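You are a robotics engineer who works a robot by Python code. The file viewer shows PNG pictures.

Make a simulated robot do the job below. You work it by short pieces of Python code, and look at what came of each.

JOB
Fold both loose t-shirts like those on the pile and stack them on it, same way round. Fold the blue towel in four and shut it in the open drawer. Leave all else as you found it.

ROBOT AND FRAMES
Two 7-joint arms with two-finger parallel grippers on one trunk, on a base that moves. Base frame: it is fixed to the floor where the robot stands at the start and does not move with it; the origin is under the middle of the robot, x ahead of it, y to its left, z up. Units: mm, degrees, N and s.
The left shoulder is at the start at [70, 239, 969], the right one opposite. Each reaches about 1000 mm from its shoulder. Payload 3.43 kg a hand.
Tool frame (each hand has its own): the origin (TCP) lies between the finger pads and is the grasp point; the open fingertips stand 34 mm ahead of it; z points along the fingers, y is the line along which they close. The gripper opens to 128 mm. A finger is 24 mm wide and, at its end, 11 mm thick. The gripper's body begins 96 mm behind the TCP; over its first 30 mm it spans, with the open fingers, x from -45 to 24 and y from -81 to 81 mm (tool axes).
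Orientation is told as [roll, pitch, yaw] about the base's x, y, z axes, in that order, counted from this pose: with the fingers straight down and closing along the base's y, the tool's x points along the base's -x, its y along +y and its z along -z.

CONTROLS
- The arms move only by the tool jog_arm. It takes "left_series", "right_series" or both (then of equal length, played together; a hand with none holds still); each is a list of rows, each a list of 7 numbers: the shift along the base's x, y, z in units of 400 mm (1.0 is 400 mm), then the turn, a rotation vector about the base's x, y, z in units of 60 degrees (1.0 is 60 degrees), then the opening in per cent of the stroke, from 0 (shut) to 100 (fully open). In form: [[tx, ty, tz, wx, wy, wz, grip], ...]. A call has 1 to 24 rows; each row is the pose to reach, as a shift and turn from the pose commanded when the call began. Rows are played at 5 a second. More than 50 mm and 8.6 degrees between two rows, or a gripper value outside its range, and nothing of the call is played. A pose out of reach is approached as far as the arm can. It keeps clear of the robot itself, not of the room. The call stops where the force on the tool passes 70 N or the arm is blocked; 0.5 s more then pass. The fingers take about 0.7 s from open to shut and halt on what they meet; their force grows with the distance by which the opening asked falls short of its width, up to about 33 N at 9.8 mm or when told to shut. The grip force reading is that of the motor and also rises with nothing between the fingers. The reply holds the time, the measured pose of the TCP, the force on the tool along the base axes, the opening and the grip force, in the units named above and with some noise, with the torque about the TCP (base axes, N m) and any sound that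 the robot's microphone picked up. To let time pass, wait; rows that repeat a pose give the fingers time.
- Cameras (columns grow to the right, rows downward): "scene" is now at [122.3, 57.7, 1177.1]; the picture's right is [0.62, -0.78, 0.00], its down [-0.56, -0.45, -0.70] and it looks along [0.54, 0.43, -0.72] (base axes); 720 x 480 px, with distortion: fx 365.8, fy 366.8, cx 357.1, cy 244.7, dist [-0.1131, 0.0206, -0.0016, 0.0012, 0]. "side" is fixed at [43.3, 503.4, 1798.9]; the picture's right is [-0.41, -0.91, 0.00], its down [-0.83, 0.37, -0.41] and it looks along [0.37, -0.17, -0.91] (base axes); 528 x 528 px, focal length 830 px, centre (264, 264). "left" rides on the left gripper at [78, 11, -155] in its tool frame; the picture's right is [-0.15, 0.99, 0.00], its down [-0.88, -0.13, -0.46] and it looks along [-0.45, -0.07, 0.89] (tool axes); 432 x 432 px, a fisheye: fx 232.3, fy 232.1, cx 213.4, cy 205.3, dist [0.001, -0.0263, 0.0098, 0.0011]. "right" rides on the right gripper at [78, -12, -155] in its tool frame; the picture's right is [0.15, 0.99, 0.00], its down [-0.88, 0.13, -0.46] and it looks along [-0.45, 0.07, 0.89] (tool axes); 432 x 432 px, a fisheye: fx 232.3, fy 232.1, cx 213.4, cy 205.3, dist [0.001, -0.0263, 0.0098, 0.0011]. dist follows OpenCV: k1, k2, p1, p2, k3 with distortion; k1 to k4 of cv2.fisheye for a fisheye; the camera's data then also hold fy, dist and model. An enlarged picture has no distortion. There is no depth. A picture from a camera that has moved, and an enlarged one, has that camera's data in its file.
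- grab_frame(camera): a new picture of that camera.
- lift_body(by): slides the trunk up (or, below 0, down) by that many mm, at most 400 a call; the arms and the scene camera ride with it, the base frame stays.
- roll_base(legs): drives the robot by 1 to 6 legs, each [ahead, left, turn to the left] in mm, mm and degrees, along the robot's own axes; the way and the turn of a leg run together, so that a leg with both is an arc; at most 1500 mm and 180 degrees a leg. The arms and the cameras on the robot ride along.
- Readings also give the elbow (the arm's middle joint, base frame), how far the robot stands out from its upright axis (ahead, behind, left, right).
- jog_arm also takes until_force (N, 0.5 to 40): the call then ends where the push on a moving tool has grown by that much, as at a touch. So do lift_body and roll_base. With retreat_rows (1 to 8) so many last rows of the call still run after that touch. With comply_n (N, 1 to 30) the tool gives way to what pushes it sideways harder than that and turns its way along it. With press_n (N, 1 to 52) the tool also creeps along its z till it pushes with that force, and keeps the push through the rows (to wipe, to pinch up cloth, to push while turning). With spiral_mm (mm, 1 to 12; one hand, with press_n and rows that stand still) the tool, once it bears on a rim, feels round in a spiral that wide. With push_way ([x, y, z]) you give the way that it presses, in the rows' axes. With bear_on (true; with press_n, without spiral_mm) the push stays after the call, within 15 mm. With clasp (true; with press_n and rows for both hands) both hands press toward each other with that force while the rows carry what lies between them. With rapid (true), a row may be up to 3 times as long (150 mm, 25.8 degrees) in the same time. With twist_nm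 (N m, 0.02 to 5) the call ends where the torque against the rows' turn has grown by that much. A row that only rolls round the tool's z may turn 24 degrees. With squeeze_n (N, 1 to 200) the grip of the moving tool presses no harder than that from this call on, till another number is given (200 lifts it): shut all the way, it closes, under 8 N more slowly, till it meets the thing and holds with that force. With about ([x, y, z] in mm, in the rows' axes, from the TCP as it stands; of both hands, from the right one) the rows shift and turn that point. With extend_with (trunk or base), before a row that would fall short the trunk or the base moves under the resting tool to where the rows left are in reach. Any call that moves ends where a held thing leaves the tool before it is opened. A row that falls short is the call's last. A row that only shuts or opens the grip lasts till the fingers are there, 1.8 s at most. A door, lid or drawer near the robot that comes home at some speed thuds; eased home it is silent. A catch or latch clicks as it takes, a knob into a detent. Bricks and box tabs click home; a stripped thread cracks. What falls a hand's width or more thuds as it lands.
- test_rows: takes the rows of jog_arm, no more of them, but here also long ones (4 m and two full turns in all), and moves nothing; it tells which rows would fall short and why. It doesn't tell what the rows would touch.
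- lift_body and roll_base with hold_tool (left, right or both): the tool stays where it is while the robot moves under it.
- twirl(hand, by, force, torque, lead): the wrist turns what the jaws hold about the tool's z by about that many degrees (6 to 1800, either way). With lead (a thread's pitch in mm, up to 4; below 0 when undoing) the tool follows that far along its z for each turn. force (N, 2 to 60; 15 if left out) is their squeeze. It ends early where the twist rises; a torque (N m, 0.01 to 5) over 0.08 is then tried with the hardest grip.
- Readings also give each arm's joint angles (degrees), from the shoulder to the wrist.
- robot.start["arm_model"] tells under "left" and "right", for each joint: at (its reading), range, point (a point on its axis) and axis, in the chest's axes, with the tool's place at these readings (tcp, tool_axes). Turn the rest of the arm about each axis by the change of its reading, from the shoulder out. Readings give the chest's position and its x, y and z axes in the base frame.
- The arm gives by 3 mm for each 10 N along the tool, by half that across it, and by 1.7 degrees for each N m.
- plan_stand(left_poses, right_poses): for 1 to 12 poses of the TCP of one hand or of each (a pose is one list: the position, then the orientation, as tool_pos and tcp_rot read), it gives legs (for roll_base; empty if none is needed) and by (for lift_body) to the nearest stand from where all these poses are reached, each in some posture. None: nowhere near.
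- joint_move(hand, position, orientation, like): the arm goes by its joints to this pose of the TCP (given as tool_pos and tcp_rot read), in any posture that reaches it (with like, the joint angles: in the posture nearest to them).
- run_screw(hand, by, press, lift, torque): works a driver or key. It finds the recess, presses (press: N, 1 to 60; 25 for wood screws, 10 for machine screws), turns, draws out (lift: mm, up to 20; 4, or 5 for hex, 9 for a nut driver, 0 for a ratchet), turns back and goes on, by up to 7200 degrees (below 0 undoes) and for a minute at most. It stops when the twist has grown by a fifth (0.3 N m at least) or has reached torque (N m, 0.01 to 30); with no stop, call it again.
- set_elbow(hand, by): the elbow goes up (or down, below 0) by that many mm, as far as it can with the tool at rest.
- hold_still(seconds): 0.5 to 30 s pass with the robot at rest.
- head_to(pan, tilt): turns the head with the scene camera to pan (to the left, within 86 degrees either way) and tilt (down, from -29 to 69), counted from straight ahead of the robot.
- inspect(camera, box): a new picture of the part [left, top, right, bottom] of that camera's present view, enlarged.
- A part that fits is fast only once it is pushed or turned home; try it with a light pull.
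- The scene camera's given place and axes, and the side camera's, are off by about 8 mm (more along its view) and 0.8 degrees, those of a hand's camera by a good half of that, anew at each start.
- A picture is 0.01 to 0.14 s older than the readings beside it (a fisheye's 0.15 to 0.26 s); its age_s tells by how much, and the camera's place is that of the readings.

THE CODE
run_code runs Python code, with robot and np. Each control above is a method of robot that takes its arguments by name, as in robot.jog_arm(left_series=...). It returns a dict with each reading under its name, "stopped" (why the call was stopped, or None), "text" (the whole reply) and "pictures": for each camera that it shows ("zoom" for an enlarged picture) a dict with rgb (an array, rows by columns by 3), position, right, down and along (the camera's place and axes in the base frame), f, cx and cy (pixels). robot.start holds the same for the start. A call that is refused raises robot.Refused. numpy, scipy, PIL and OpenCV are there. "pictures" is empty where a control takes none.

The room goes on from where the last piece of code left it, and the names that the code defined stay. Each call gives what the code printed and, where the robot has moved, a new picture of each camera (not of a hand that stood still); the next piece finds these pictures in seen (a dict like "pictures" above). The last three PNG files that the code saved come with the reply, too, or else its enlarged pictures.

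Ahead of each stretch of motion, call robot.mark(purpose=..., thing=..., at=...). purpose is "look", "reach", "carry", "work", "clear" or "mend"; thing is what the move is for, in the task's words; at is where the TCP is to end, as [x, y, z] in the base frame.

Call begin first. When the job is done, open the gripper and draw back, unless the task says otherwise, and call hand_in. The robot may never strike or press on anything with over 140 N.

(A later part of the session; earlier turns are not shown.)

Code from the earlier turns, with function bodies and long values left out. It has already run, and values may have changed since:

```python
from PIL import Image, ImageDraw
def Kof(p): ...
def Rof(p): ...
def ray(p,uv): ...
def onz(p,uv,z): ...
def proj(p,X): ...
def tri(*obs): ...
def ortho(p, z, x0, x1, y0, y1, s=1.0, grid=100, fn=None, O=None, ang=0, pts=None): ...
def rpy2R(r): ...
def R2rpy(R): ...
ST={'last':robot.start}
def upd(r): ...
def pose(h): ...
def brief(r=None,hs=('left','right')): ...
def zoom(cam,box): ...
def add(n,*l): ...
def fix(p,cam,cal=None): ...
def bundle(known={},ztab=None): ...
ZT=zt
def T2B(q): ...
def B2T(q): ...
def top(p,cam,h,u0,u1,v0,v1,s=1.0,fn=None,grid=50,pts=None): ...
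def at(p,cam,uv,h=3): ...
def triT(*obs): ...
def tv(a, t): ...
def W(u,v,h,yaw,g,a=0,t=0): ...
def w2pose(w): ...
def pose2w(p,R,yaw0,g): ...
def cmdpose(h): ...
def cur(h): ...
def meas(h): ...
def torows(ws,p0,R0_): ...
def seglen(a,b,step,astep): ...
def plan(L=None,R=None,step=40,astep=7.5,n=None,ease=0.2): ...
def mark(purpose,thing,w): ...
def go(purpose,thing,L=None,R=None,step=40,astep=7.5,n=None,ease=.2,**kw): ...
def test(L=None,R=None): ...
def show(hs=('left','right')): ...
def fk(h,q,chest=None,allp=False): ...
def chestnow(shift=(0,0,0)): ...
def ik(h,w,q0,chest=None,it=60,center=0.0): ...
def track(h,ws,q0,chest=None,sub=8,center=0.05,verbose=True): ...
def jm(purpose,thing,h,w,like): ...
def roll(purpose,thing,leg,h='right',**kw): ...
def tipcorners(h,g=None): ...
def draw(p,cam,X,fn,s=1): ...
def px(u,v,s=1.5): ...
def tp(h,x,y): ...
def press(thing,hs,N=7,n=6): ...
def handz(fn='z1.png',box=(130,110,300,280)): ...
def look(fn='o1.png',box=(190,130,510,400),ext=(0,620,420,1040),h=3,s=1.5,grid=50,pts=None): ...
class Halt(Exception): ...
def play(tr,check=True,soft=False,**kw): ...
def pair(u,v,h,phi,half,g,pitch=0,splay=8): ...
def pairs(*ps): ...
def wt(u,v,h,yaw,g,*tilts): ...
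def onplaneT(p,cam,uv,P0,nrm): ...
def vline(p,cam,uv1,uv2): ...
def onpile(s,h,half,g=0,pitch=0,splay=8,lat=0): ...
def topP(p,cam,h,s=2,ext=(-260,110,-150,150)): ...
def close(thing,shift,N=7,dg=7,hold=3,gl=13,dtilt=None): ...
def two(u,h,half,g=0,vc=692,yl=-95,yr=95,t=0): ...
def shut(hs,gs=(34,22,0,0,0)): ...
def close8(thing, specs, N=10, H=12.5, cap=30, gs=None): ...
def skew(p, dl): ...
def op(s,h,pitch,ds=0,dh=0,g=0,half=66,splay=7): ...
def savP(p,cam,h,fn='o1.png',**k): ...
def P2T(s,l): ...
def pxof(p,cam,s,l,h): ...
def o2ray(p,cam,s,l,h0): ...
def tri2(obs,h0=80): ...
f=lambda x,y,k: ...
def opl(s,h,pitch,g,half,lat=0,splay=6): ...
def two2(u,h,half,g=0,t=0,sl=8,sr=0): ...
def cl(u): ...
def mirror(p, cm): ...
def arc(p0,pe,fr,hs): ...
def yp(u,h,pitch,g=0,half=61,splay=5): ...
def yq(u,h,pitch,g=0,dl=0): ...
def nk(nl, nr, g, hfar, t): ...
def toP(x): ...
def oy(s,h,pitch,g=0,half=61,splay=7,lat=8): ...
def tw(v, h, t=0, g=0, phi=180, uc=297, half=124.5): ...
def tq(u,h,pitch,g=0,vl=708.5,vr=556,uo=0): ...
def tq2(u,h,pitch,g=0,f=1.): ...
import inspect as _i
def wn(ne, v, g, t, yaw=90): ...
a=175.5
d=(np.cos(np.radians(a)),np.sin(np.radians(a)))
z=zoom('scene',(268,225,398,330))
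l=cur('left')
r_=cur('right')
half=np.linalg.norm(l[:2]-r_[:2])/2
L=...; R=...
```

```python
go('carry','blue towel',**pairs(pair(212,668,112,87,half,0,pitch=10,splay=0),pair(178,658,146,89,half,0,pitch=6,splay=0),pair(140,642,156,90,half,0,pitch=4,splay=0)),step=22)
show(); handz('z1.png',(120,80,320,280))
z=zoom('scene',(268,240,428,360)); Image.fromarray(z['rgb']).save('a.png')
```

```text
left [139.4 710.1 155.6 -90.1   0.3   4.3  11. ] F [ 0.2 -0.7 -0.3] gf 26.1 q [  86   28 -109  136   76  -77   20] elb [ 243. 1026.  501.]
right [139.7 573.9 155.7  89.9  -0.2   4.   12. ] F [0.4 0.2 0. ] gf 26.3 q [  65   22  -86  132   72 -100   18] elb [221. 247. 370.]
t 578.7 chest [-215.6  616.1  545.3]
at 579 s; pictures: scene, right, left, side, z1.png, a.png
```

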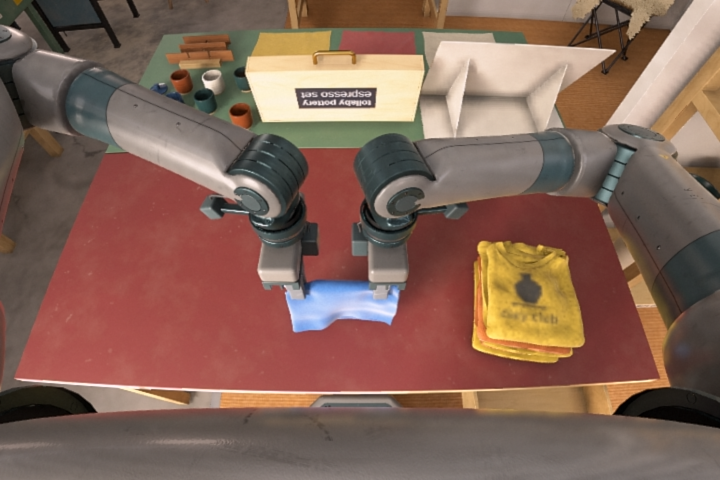

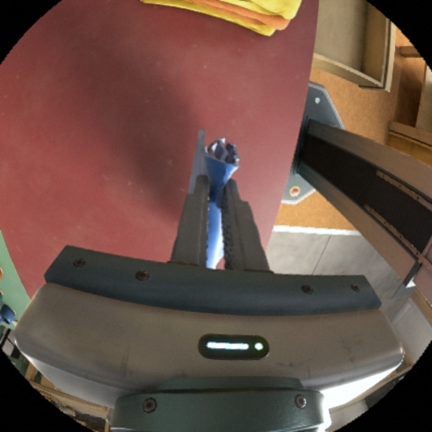

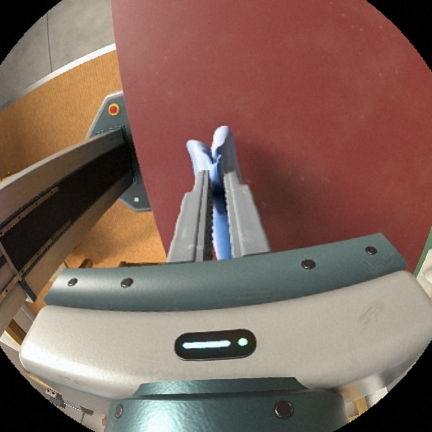

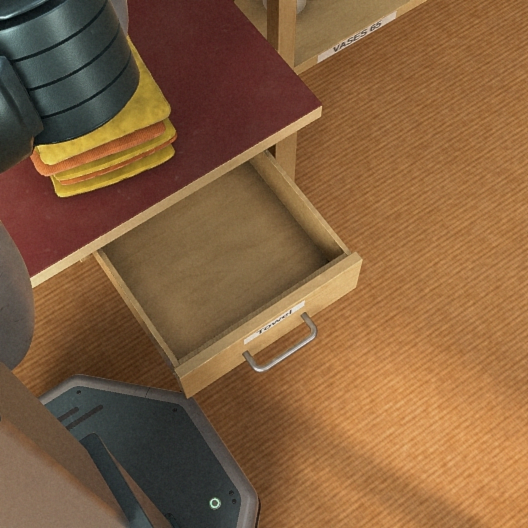

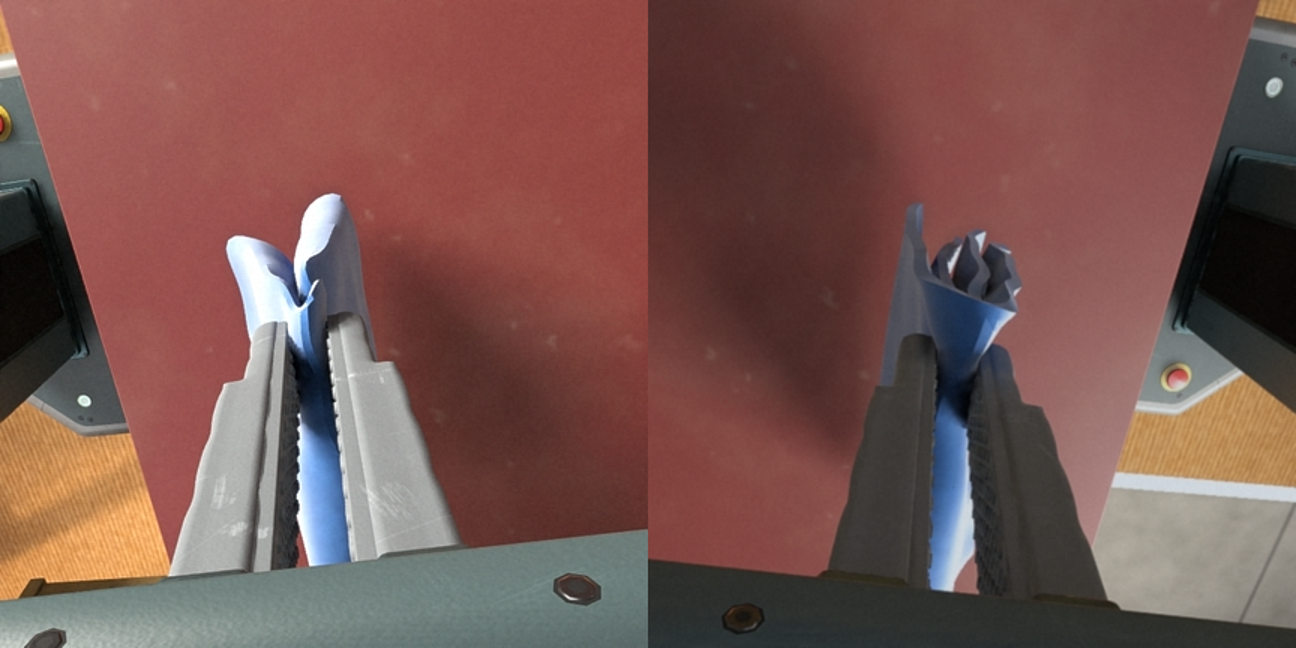

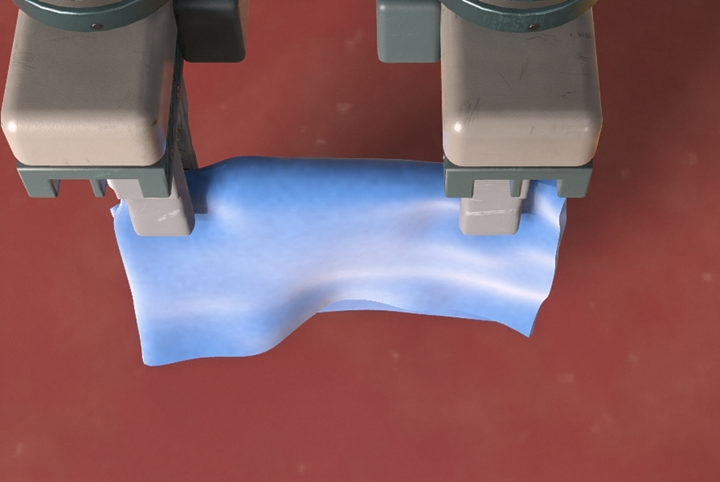

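```python
zl=zoom('left',(160,110,260,210)); zr=zoom('right',(170,110,270,210))
Image.fromarray(np.concatenate([zl['rgb'],zr['rgb']],1)).resize((1296,648),Image.BICUBIC).save('z1.png')
zs=zoom('side',(70,110,390,430)); Image.fromarray(zs['rgb']).resize((1056,1056),Image.BICUBIC).save('b.png'); print(zs['rgb'].shape)
zr2=zoom('right',(290,10,420,140)); Image.fromarray(zr2['rgb']).resize((864,864),Image.BICUBIC).save('c.png')
```

```text
(528, 528, 3)
at 580 s; pictures: z1.png, b.png, c.png
```

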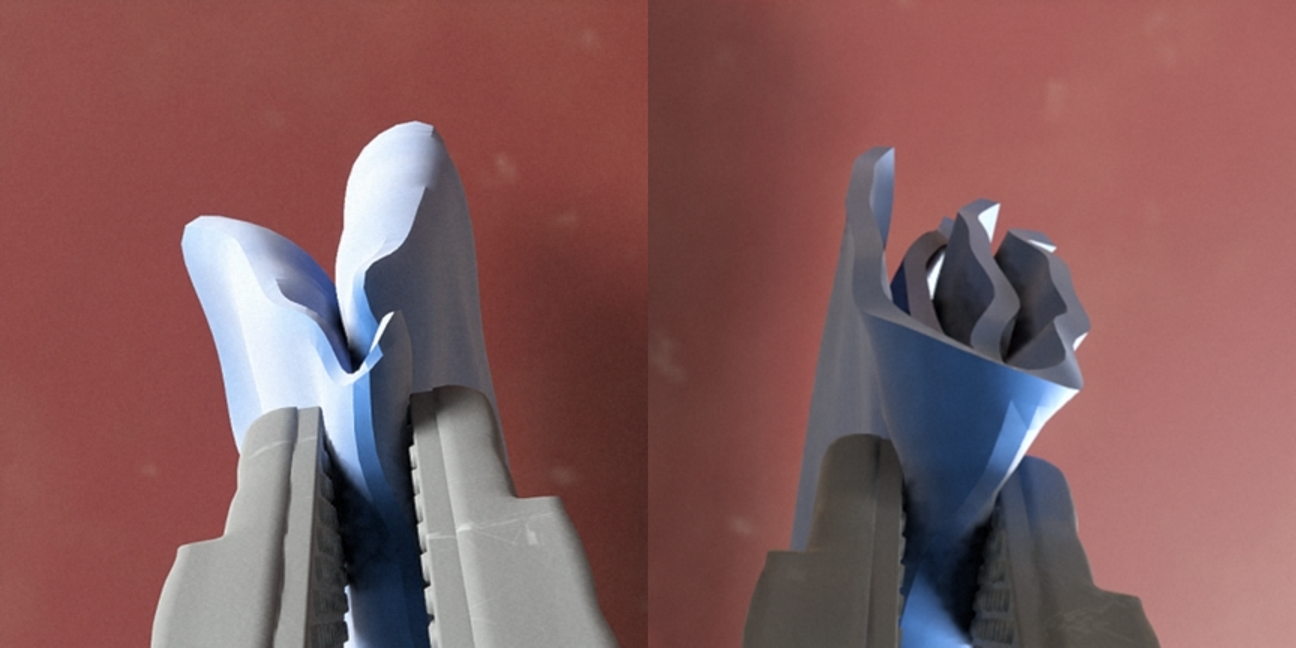

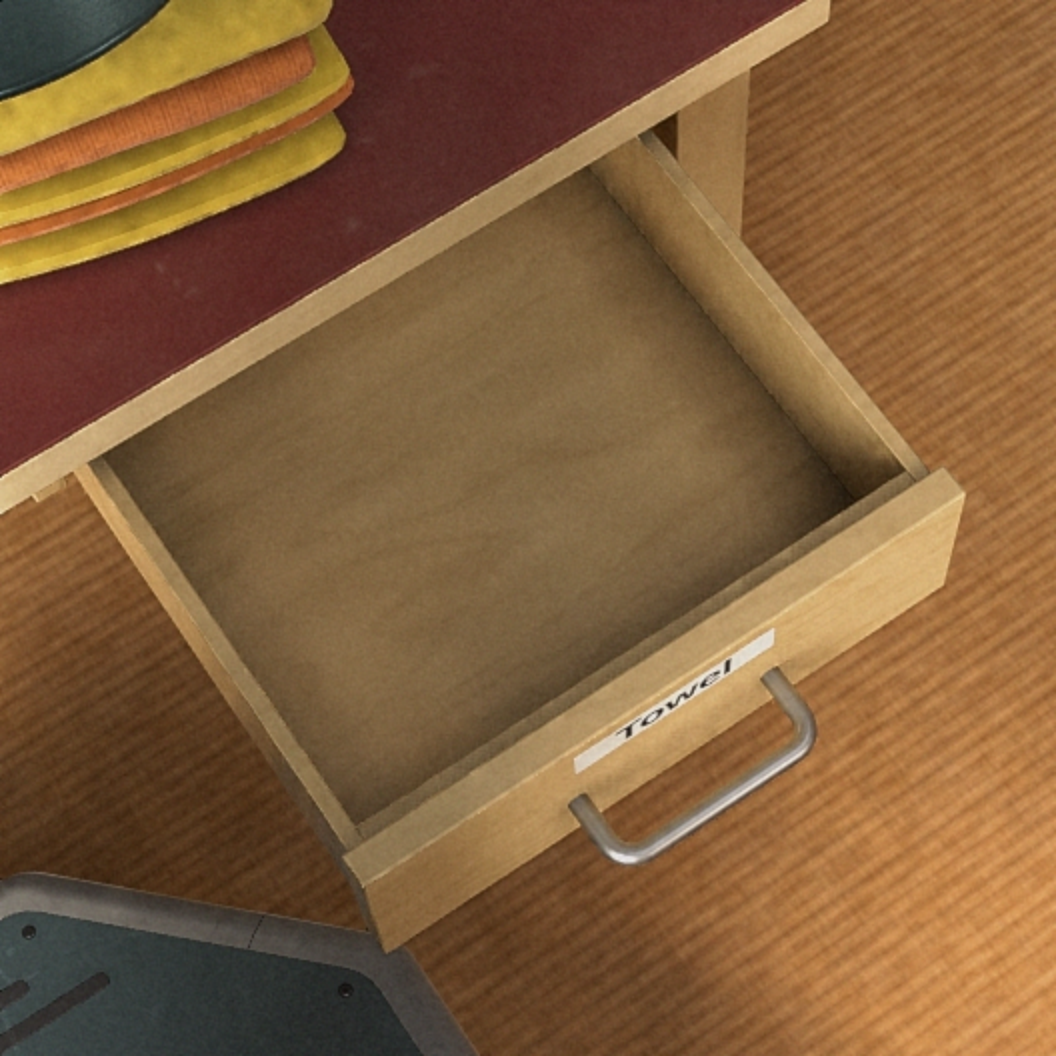

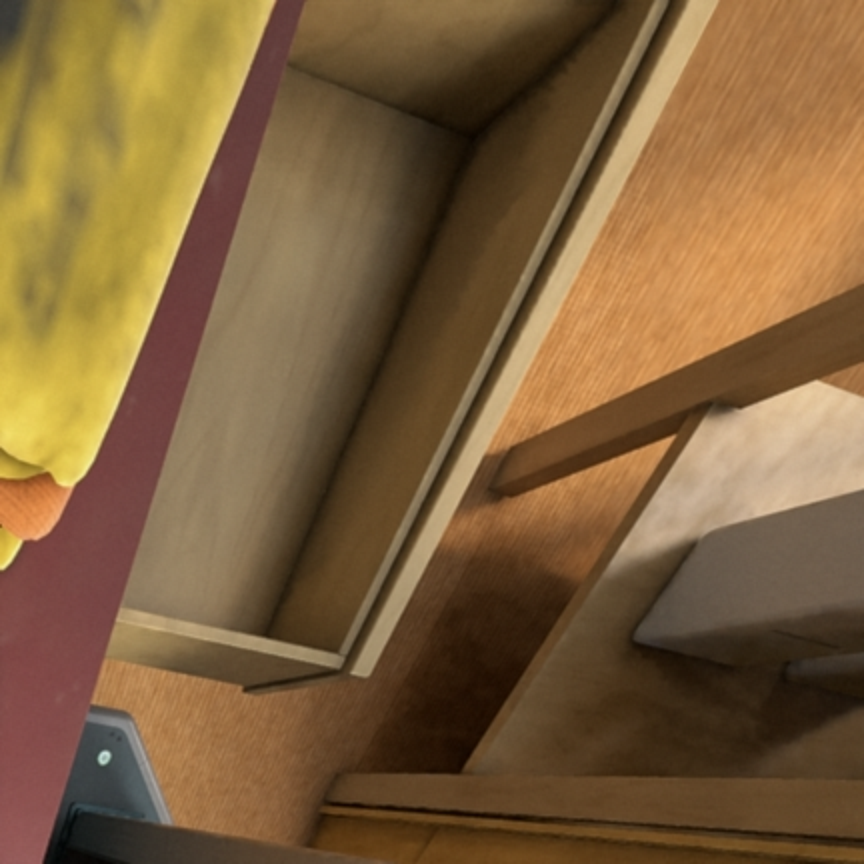

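```python
print('panel top outer left',triT((zs,'side',(365/2,880/2)),(zr2,'right',(370/2,676/2))))
print('panel top inner left',triT((zs,'side',(343/2,855/2)),(zr2,'right',(351/2,674/2))))
print('wall inner top corner left',triT((zs,'side',(355/2,823/2)),(zr2,'right',(338/2,652/2))))
print('panel bottom left',triT((zs,'side',(386/2,953/2)),(zr2,'right',(247/2,691/2))))
for h in (-120,-130,-140,-150):
    print(h,'floor corner RF',at(zr2,'right',(474/2,136/2),h).round(0),'floor R edge',at(zr2,'right',(290/2,65/2),h).round(0),'floor front edge',at(zr2,'right',(268/2,632/2),h).round(0),'| side',at(zs,'side',(592/2,168/2),h).round(0),at(zs,'side',(856/2,498/2),h).round(0))
for h in (-45,-55):
    print(h,[at(zs,'side',np.array(uv)/2,h).round(0) for uv in [(637,137),(908,472),(105,458),(355,823),(944,468),(965,494)]])
print('leg',at(zr2,'right',(497/2,478/2),-ZT).round(0),'cab',at(zr2,'right',(325/2,810/2),-ZT).round(0))
print('L1 low left',triT((z,'scene',(145,365)),(zl,'left',(190/1.5,222/1.5))))
print('L1 low right',triT((z,'scene',(530,336)),(zr,'right',((1055-648)/1.5,248/1.5))))
for nm,p,c,uv in [('L34 left',zl,'left',(420/1.5,122/1.5)),('L4 right',zr,'right',((893-648)/1.5,148/1.5)),('L2 right',zr,'right',((998-648)/1.5,205/1.5))]:
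    print(nm,[at(p,c,uv,h).round(0) for h in (25,35,45)])
print(robot.hold_still.__doc__ if False else '')
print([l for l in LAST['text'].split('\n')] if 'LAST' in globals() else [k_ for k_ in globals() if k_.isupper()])
```

```text
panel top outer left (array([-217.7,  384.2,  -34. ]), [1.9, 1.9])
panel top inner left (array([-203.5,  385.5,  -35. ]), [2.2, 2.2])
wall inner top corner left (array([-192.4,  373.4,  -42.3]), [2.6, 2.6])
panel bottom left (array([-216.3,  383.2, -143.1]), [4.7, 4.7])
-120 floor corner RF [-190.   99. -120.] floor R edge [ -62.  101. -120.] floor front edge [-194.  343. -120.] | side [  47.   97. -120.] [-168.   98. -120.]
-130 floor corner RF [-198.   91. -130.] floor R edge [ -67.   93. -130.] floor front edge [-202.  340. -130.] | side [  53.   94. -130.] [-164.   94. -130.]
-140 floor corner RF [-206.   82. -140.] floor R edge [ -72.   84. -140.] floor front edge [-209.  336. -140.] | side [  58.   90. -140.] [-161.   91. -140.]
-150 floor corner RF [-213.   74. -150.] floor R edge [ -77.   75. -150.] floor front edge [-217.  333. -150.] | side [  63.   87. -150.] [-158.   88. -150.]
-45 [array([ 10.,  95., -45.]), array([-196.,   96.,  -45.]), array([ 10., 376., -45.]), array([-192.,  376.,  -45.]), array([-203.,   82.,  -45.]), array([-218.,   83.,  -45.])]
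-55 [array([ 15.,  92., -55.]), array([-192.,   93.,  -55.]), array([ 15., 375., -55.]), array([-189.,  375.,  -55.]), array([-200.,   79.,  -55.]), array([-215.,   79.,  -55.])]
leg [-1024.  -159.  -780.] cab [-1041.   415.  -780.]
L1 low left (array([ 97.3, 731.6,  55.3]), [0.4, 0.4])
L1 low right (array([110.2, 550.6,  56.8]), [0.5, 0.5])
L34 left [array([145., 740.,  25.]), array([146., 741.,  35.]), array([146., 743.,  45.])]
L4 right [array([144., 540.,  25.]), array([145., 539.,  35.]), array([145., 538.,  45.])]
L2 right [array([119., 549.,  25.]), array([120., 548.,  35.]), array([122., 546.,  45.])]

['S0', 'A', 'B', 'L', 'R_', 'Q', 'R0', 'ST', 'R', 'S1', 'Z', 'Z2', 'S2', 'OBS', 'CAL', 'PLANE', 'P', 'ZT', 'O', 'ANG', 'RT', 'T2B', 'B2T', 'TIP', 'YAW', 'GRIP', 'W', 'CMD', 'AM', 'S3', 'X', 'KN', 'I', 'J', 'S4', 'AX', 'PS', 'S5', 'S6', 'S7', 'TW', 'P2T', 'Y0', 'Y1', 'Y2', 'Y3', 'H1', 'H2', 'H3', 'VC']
at 580 s; pictures: none, as the robot has not moved
```

```python
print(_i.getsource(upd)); print({k_:v for k_,v in ST.items() if k_ not in('pictures','text','arm_model')} if isinstance(ST,dict) else ST)
for uv,h in [((0,280),8),((170,232),8),((342,148),8),((0,243),28),((352,88),28),((0,192),75),((312,70),75),((0,150),105),((325,20),105)]:
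    print(uv,at(zs,'side',np.array(uv)/2,h).round(0))
for uv in [(0,474),(400,240),(810,0)]: print('edge',at(zs,'side',np.array(uv)/2,0).round(0))
for uv in [(0,513),(400,280),(828,22)]: print('lower edge',onplaneT(zs,'side',np.array(uv)/2,(0,0,0),(1,0,0)).round(0))
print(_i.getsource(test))
```

```text
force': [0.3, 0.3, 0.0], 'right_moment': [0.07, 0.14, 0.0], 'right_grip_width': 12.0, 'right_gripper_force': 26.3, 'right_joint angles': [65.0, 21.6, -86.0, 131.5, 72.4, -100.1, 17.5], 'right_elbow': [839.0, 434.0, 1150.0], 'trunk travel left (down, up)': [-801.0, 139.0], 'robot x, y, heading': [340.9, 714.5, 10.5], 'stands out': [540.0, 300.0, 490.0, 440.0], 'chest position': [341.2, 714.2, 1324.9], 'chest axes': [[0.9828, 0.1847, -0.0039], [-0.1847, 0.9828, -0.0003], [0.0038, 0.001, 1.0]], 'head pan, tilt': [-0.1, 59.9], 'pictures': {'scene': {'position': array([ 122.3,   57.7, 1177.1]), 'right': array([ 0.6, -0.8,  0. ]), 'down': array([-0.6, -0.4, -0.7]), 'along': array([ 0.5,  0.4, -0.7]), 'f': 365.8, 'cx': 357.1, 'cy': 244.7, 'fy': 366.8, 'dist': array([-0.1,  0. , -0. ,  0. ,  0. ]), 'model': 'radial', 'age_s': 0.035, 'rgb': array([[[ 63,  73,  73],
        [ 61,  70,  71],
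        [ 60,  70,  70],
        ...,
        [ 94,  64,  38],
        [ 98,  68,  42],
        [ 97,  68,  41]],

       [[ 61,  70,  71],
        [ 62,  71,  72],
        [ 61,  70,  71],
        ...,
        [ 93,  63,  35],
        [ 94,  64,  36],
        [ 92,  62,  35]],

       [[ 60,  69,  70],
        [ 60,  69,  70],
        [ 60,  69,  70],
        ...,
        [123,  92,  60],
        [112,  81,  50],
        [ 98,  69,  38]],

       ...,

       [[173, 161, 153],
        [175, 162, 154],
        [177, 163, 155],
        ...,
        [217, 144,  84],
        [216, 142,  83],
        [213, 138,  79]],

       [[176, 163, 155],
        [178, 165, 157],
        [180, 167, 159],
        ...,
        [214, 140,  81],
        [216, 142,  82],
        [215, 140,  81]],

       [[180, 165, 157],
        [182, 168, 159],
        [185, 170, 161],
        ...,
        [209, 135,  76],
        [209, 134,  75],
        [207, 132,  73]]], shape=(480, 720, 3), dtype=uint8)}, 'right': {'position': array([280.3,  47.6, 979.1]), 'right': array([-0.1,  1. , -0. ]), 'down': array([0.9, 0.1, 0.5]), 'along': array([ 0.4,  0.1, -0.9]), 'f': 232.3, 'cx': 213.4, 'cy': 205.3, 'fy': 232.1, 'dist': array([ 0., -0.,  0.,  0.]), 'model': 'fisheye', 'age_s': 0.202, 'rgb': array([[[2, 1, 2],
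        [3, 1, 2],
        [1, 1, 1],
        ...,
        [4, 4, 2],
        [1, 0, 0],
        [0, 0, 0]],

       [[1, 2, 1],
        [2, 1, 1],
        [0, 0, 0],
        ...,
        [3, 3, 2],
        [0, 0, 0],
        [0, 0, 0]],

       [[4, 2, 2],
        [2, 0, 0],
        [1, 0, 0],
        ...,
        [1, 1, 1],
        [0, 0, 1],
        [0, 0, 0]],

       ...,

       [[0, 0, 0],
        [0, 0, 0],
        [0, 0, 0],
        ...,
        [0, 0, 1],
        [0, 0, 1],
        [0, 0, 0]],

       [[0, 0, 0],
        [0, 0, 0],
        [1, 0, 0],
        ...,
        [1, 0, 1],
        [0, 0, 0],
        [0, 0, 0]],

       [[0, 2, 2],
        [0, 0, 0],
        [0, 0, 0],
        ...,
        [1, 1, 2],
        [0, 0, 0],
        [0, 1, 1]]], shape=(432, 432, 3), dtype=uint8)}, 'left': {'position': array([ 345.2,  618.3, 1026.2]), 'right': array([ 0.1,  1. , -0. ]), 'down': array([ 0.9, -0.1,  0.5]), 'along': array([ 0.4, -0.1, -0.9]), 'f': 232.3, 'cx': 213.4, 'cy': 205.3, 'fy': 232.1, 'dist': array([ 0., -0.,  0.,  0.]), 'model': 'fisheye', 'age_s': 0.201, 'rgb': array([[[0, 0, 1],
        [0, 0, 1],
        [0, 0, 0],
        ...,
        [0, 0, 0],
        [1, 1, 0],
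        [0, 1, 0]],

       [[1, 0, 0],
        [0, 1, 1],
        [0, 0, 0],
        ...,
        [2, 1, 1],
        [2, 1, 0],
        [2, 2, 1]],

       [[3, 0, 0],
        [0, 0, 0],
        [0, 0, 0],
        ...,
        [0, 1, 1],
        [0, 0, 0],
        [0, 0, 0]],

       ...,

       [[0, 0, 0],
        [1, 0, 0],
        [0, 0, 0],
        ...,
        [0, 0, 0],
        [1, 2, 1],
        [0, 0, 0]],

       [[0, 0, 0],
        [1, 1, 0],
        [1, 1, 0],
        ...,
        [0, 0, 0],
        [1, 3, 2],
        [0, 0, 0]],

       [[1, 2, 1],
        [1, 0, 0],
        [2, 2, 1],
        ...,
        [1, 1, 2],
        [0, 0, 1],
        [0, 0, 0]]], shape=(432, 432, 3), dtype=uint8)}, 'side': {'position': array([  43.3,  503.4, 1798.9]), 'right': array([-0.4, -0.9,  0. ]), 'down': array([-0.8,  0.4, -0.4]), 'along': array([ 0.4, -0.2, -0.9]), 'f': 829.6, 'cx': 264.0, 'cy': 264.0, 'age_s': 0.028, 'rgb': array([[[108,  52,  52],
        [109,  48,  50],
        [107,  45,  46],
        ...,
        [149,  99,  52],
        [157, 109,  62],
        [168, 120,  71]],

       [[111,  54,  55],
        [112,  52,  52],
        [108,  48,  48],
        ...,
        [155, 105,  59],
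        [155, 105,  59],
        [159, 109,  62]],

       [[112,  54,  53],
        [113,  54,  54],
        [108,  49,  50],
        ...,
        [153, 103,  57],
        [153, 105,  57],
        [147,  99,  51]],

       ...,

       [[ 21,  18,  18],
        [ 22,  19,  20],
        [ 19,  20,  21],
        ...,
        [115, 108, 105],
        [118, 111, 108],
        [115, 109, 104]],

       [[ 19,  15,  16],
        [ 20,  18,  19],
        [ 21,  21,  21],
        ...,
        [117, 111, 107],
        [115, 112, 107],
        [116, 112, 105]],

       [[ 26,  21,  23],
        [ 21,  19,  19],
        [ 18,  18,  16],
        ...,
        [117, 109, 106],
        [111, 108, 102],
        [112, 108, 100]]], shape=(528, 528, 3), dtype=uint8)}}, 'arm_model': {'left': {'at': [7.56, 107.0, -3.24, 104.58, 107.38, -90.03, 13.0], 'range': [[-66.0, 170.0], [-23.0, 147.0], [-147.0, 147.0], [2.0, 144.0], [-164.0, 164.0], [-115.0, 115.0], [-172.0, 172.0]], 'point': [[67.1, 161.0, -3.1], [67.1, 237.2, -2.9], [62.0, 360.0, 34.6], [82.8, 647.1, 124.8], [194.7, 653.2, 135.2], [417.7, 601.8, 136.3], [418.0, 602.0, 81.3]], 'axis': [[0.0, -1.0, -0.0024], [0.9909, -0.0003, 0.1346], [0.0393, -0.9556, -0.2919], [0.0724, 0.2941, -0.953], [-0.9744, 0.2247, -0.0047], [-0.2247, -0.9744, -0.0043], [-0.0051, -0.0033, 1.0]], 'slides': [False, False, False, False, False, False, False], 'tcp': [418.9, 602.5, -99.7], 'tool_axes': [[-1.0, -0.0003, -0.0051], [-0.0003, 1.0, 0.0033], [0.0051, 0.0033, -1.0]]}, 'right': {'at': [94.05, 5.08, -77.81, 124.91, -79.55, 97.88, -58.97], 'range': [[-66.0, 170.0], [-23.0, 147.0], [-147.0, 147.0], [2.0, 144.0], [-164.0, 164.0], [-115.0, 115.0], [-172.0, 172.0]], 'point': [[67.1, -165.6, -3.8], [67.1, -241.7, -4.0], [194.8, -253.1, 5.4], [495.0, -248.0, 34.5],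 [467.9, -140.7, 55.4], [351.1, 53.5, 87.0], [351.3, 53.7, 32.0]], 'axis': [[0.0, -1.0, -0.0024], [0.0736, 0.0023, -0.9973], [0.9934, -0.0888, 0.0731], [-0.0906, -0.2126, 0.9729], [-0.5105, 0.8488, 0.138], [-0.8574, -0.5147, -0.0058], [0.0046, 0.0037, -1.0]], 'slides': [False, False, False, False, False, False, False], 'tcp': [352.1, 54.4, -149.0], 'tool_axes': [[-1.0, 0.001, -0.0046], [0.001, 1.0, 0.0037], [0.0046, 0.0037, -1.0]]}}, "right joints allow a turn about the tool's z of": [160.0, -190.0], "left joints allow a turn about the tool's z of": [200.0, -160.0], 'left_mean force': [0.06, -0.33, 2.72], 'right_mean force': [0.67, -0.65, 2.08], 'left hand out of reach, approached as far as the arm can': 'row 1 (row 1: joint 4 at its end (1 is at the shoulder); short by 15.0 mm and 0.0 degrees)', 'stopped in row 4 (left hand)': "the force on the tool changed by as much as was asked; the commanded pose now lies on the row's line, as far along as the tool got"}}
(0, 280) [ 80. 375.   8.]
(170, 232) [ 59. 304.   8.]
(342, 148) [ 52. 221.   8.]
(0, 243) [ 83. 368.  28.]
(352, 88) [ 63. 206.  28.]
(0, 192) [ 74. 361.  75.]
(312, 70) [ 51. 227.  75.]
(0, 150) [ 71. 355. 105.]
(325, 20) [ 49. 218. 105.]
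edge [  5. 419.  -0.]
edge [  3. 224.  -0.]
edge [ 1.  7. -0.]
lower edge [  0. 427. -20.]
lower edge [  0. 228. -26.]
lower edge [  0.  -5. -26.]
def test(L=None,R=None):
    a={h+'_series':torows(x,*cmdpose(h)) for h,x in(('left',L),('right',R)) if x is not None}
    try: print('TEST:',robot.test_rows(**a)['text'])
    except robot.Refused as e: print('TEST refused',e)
at 580 s; pictures: none, as the robot has not moved
```

```python
roll('carry','blue towel',[-360,-398,0])
show()
z=zoom('scene',(230,230,500,410)); Image.fromarray(z['rgb']).resize((1080,723),Image.BICUBIC).save('a.png')
```

```text
left [-227.4  327.2  155.6  -90.3    0.5    4.1   11. ] F [ 0.3 -0.2 -0.1] gf 25.3 q [  86   28 -109  136   76  -77   20] elb [-122.  641.  501.]
right [-228.1  191.2  155.9   89.6   -0.2    3.9   12. ] F [-0.1  0.  -0.3] gf 26.7 q [  65   22  -86  132   72 -100   18] elb [-148. -135.  370.]
t 583.7 chest [-583.1  235.   545.3]
at 584 s; pictures: scene, right, left, side, a.png
```

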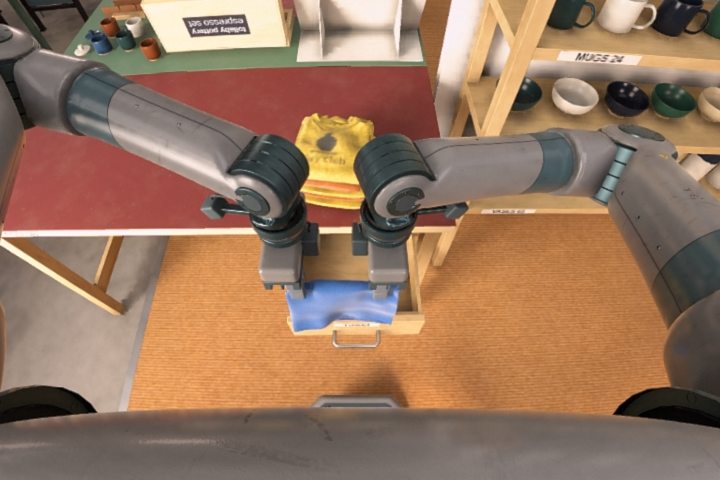

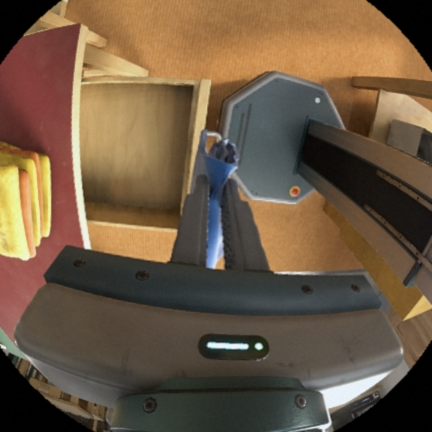

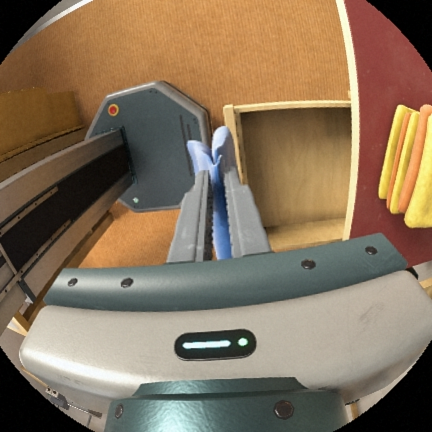

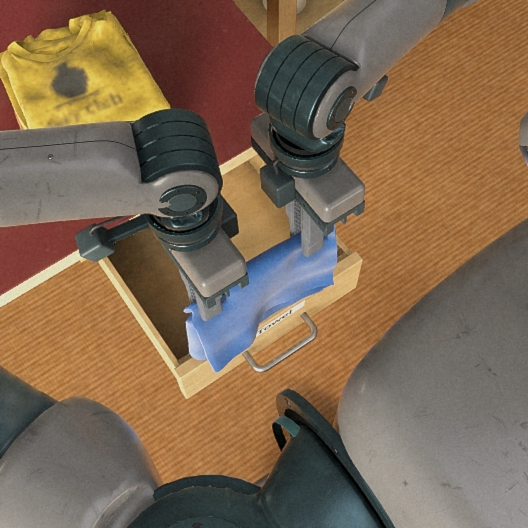

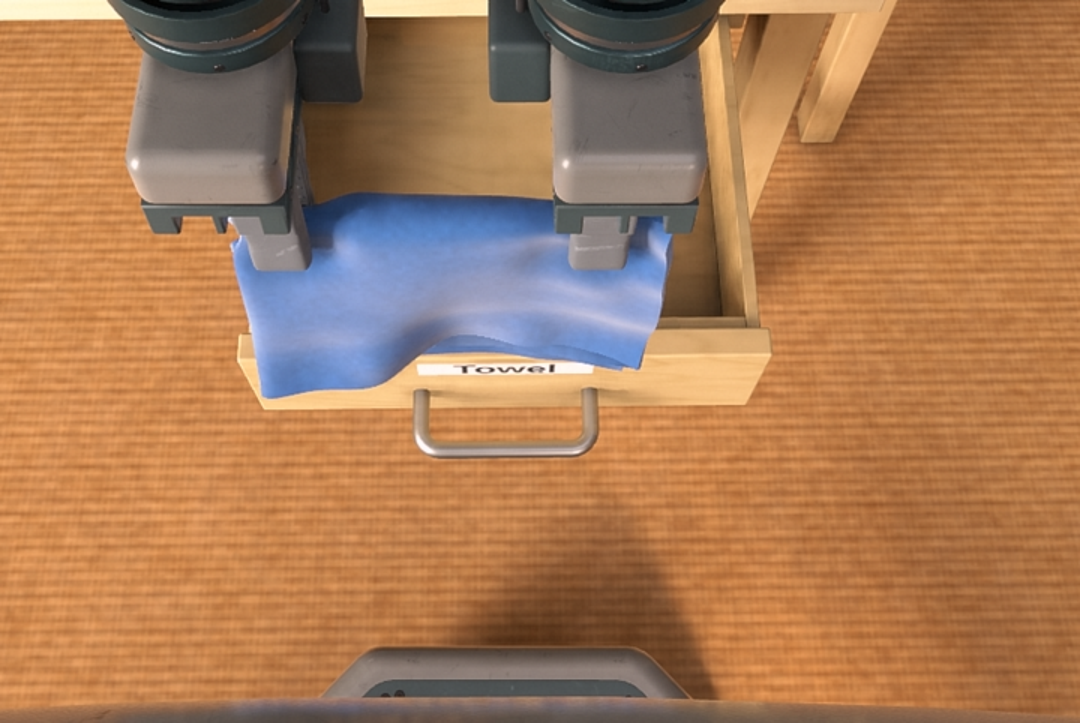

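```python
zl=zoom('left',(200,85,380,265)); zr=zoom('right',(60,60,240,240))
Image.fromarray(zl['rgb']).resize((864,864),Image.BICUBIC).save('b.png'); Image.fromarray(zr['rgb']).resize((864,864),Image.BICUBIC).save('c.png')
zs=zoom('side',(150,200,380,430)); Image.fromarray(zs['rgb']).resize((1056,1056),Image.BICUBIC).save('d.png')
```

```text
at 586 s; pictures: b.png, c.png, d.png
```

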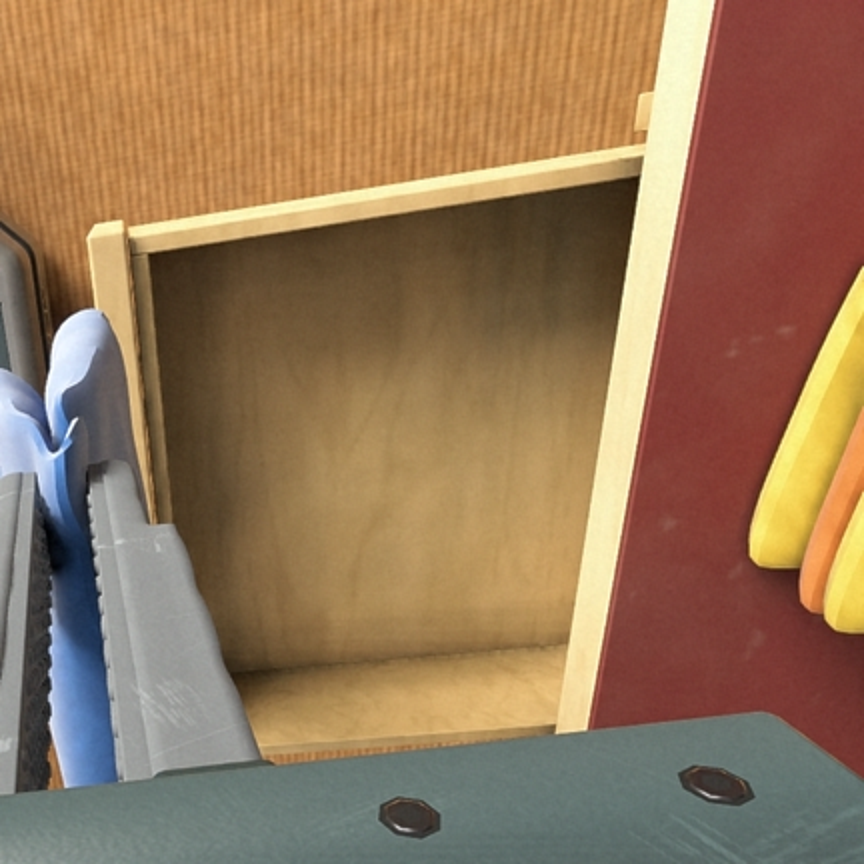

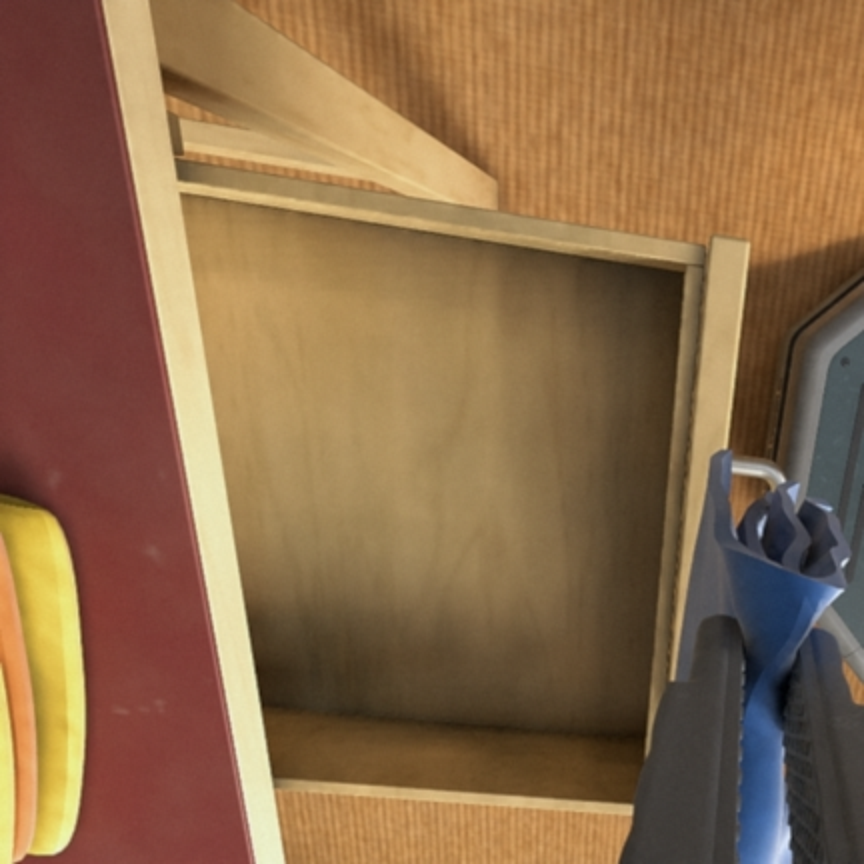

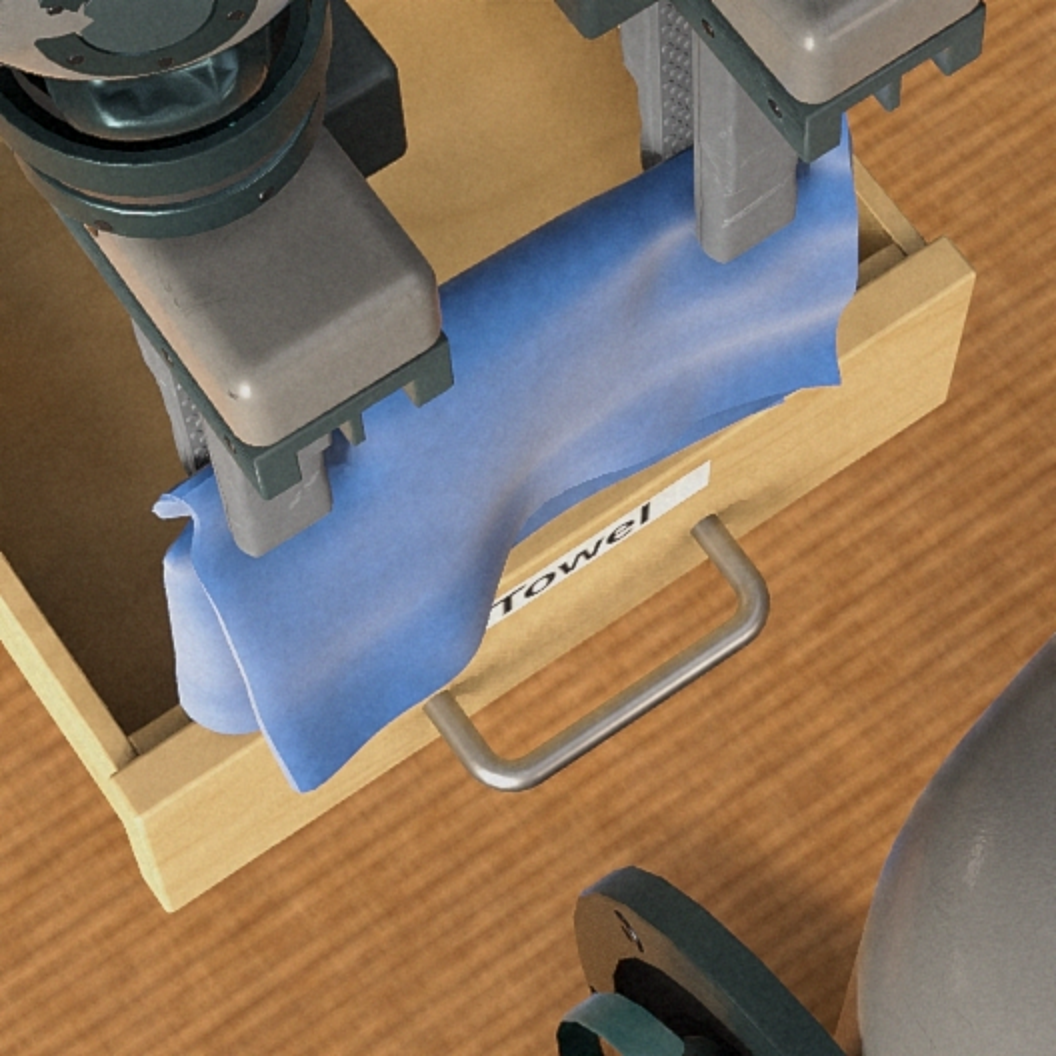

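```python
S=lambda x,y:(z,'scene',(x/1.5,y/1.5)); Lc=lambda x,y:(zl,'left',(x/2,y/2)); Rc=lambda x,y:(zr,'right',(x/2,y/2)); D=lambda x,y:(zs,'side',(x/2,y/2))
print('panel top outer R',triT(S(771,354),Rc(750,241),D(976,274)))
print('panel top inner R',triT(S(768,329),Rc(712,237),D(944,237)))
print('panel top outer L',triT(S(237,358),Lc(88,237),D(140,816)))
print('panel top inner L',triT(S(239,334),Lc(125,233),D(110,776)))
print('wall corner R',triT(S(745,316),Rc(684,264)),'L',triT(Lc(148,253),D(128,737)))
print('handle R',triT(S(593,446),D(757,618)),'handle L',triT(S(425,446),D(500,778)),'roots',triT(S(589,392),D(706,522)),triT(S(422,394),D(436,700)))
for vv in (97,101): print('floor R',[onplaneT(zl,'left',(x/2,y/2),(0,vv,0),(0,1,0)).round(0) for x,y in [(240,672),(400,659),(565,644)]],'top',onplaneT(zl,'left',(200,737/2),(0,vv,0),(0,1,0)).round(0))
for vv in (372,376): print('floor L',[onplaneT(zr,'right',(x/2,y/2),(0,vv,0),(0,1,0)).round(0) for x,y in [(270,706),(450,725),(640,737)]],'top',onplaneT(zr,'right',(225,791/2),(0,vv,0),(0,1,0)).round(0))
print('table edge',[at(zl,'left',(x/2,y/2),0).round(0) for x,y in [(712,20),(590,728)]],[at(zr,'right',(x/2,y/2),0).round(0) for x,y in [(104,10),(250,850)]])
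print('stack front',[at(zr,'right',(x/2,y/2),10).round(0) for x,y in [(68,520),(85,680),(72,840)]])
print('L1 low left',triT(S(263,398),D(305,792)),'low right',triT(S(640,368),D(838,384)))
print('L34 low left',triT(Lc(95,310),D(215,730)), 'L4 right',at(zr,'right',(731/2,451/2),35))
print('rail',at(zl,'left',(637/2,110/2),-40),at(zr,'right',(181/2,135/2),-40))
```

```text
panel top outer R (array([-221.7,   84.3,  -36.1]), [0.5, 1.0, 1.5])
panel top inner R (array([-206.3,   84.6,  -37.1]), [1.0, 0.6, 1.6])
panel top outer L (array([-221.1,  382.5,  -34.1]), [1.4, 3.5, 4.8])
panel top inner L (array([-205.6,  382.6,  -36.7]), [1.6, 4.4, 5.4])
wall corner R (array([-196.5,   95. ,  -44.8]), [0.3, 0.3]) L (array([-197.4,  373.2,  -33.4]), [4.0, 4.0])
handle R (array([-243.1,  178.2, -148.9]), [0.5, 0.5]) handle L (array([-247. ,  281.2, -125.1]), [1.6, 1.6]) roots (array([-218.7,  181.7, -111.6]), [1.7, 1.7]) (array([-215.2,  283.4, -123.4]), [2.0, 2.0])
floor R [array([-160.,   97., -117.]), array([ -59.,   97., -116.]), array([  41.,   97., -118.])] top [-82.  97. -37.]
floor R [array([-161.,  101., -111.]), array([ -61.,  101., -110.]), array([  38.,  101., -112.])] top [-84. 101. -32.]
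floor L [array([  41.,  372., -133.]), array([ -71.,  372., -128.]), array([-193.,  372., -135.])] top [-91. 372. -51.]
floor L [array([  44.,  376., -141.]), array([ -69.,  376., -136.]), array([-193.,  376., -142.])] top [-89. 376. -57.]
table edge [array([ -6., 416.,   0.]), array([ -4., 124.,   0.])] [array([-7., 54.,  0.]), array([ -7., 383.,   0.])]
stack front [array([ 33., 220.,  10.]), array([ 42., 290.,  10.]), array([ 66., 376.,  10.])]
L1 low left (array([-263.3,  352.7,   38. ]), [1.8, 1.8]) low right (array([-249.7,  164.5,   36.9]), [1.6, 1.6])
L34 low left (array([-221.3,  356.7,    2.4]), [2.5, 2.5]) L4 right [-220.4  157.    35. ]
rail [ -4.7 392.4 -40. ] [ -4.5  80.5 -40. ]
at 586 s; pictures: none, as the robot has not moved
```

```python
half=67.5
ps=[(-240,246,112,7),(-238,237,78,11),(-185,236,52,15),(-137,236,16,15),(-101,236,-25,11),(-73,236,-67,4),(-53,236,-100,-4)]
go('carry','blue towel',**pairs(*[pair(u,v,h,90,half,0,pitch=p,splay=0) for u,v,h,p in ps]),step=20)
show()
z=zoom('scene',(280,220,440,345)); Image.fromarray(z['rgb']).save('a.png'); handz('z1.png',(90,70,340,290))
```

```text
left [-52.8 303.2 -99.4 -89.8  -0.1  -3.9  10.5] F [-0.4 -0.4  2.6] gf 24.5 q [  66   18 -116   87   60  -57   -5] elb [-141.  575.  358.]
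right [-53.  169.4 -98.7  90.3   0.2  -3.9  11.2] F [-1.5  0.7  4.1] gf 24.4 q [ 52  20 -94  86  50 -71 -16] elb [-195. -124.  288.]
t 591.1 chest [-582.8  235.2  546.2]
at 591 s; pictures: scene, right, left, side, a.png, z1.png
```

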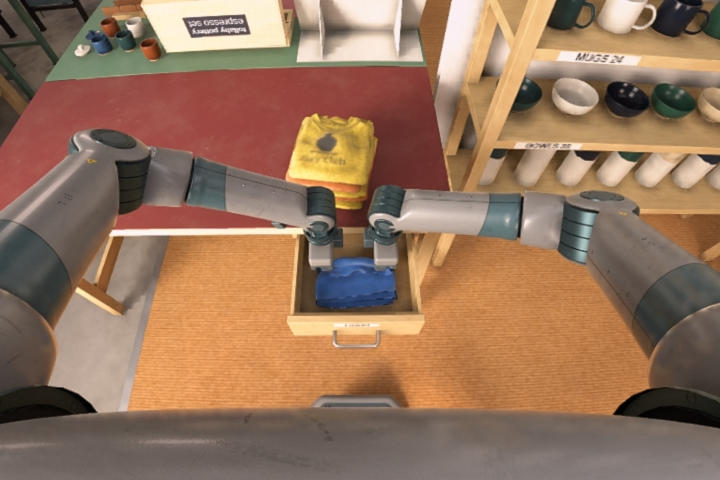

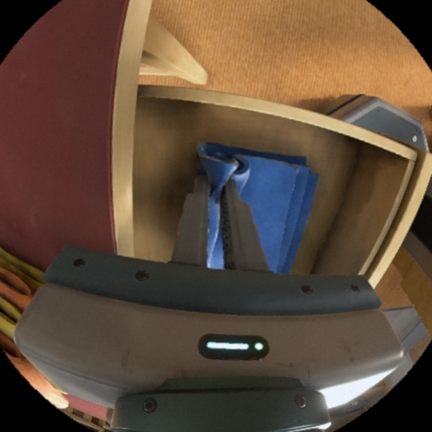

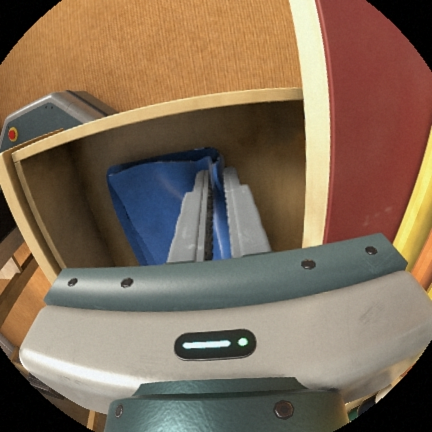

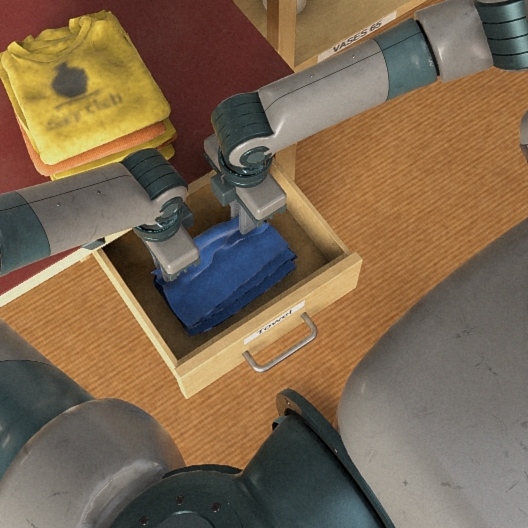

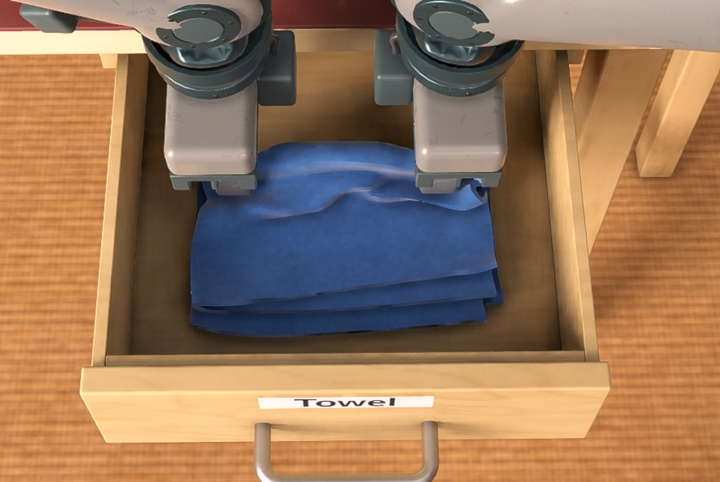

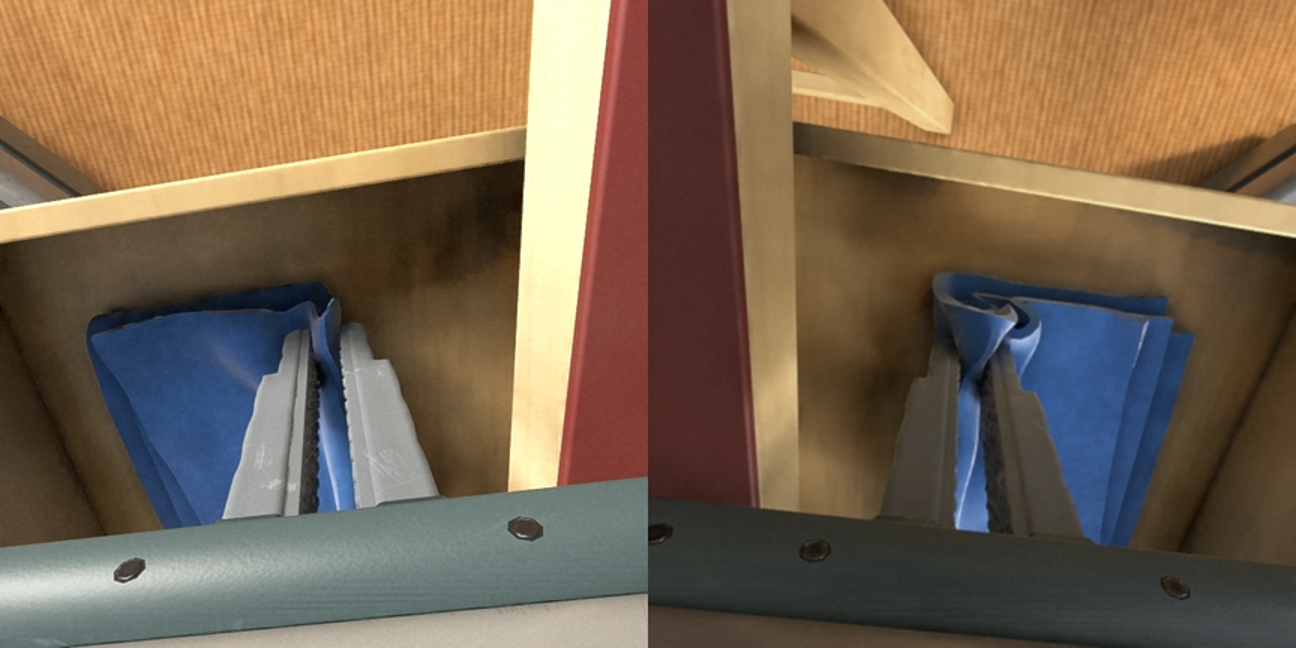

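```python
ps=[(-52,236,-94,-4,0),(-56,236,-91,-4,26),(-60,236,-78,-4,34),(-68,236,-40,-3,36),(-85,236,20,-2,36)]
go('clear','blue towel',**pairs(*[pair(u,v,h,90,half,g,pitch=p,splay=0) for u,v,h,p,g in ps]),step=16)
show()
z=zoom('scene',(280,220,440,345)); Image.fromarray(z['rgb']).save('a.png'); handz('z1.png',(110,70,330,290))
```

```text
left [-84.7 303.6  20.  -89.8  -0.2  -1.9  35. ] F [-0.5  0.4 -0.9] gf 0.1 q [  76   23 -114  106   66  -67    2] elb [-123.  609.  432.]
right [-84.9 168.7  19.7  90.2   0.   -2.2  34.5] F [-0.1  0.   0.3] gf 0.1 q [ 59  25 -90 105  57 -85  -8] elb [-177. -157.  333.]
t 593.7 chest [-582.2  235.2  545.9]
at 594 s; pictures: scene, right, left, side, a.png, z1.png
```

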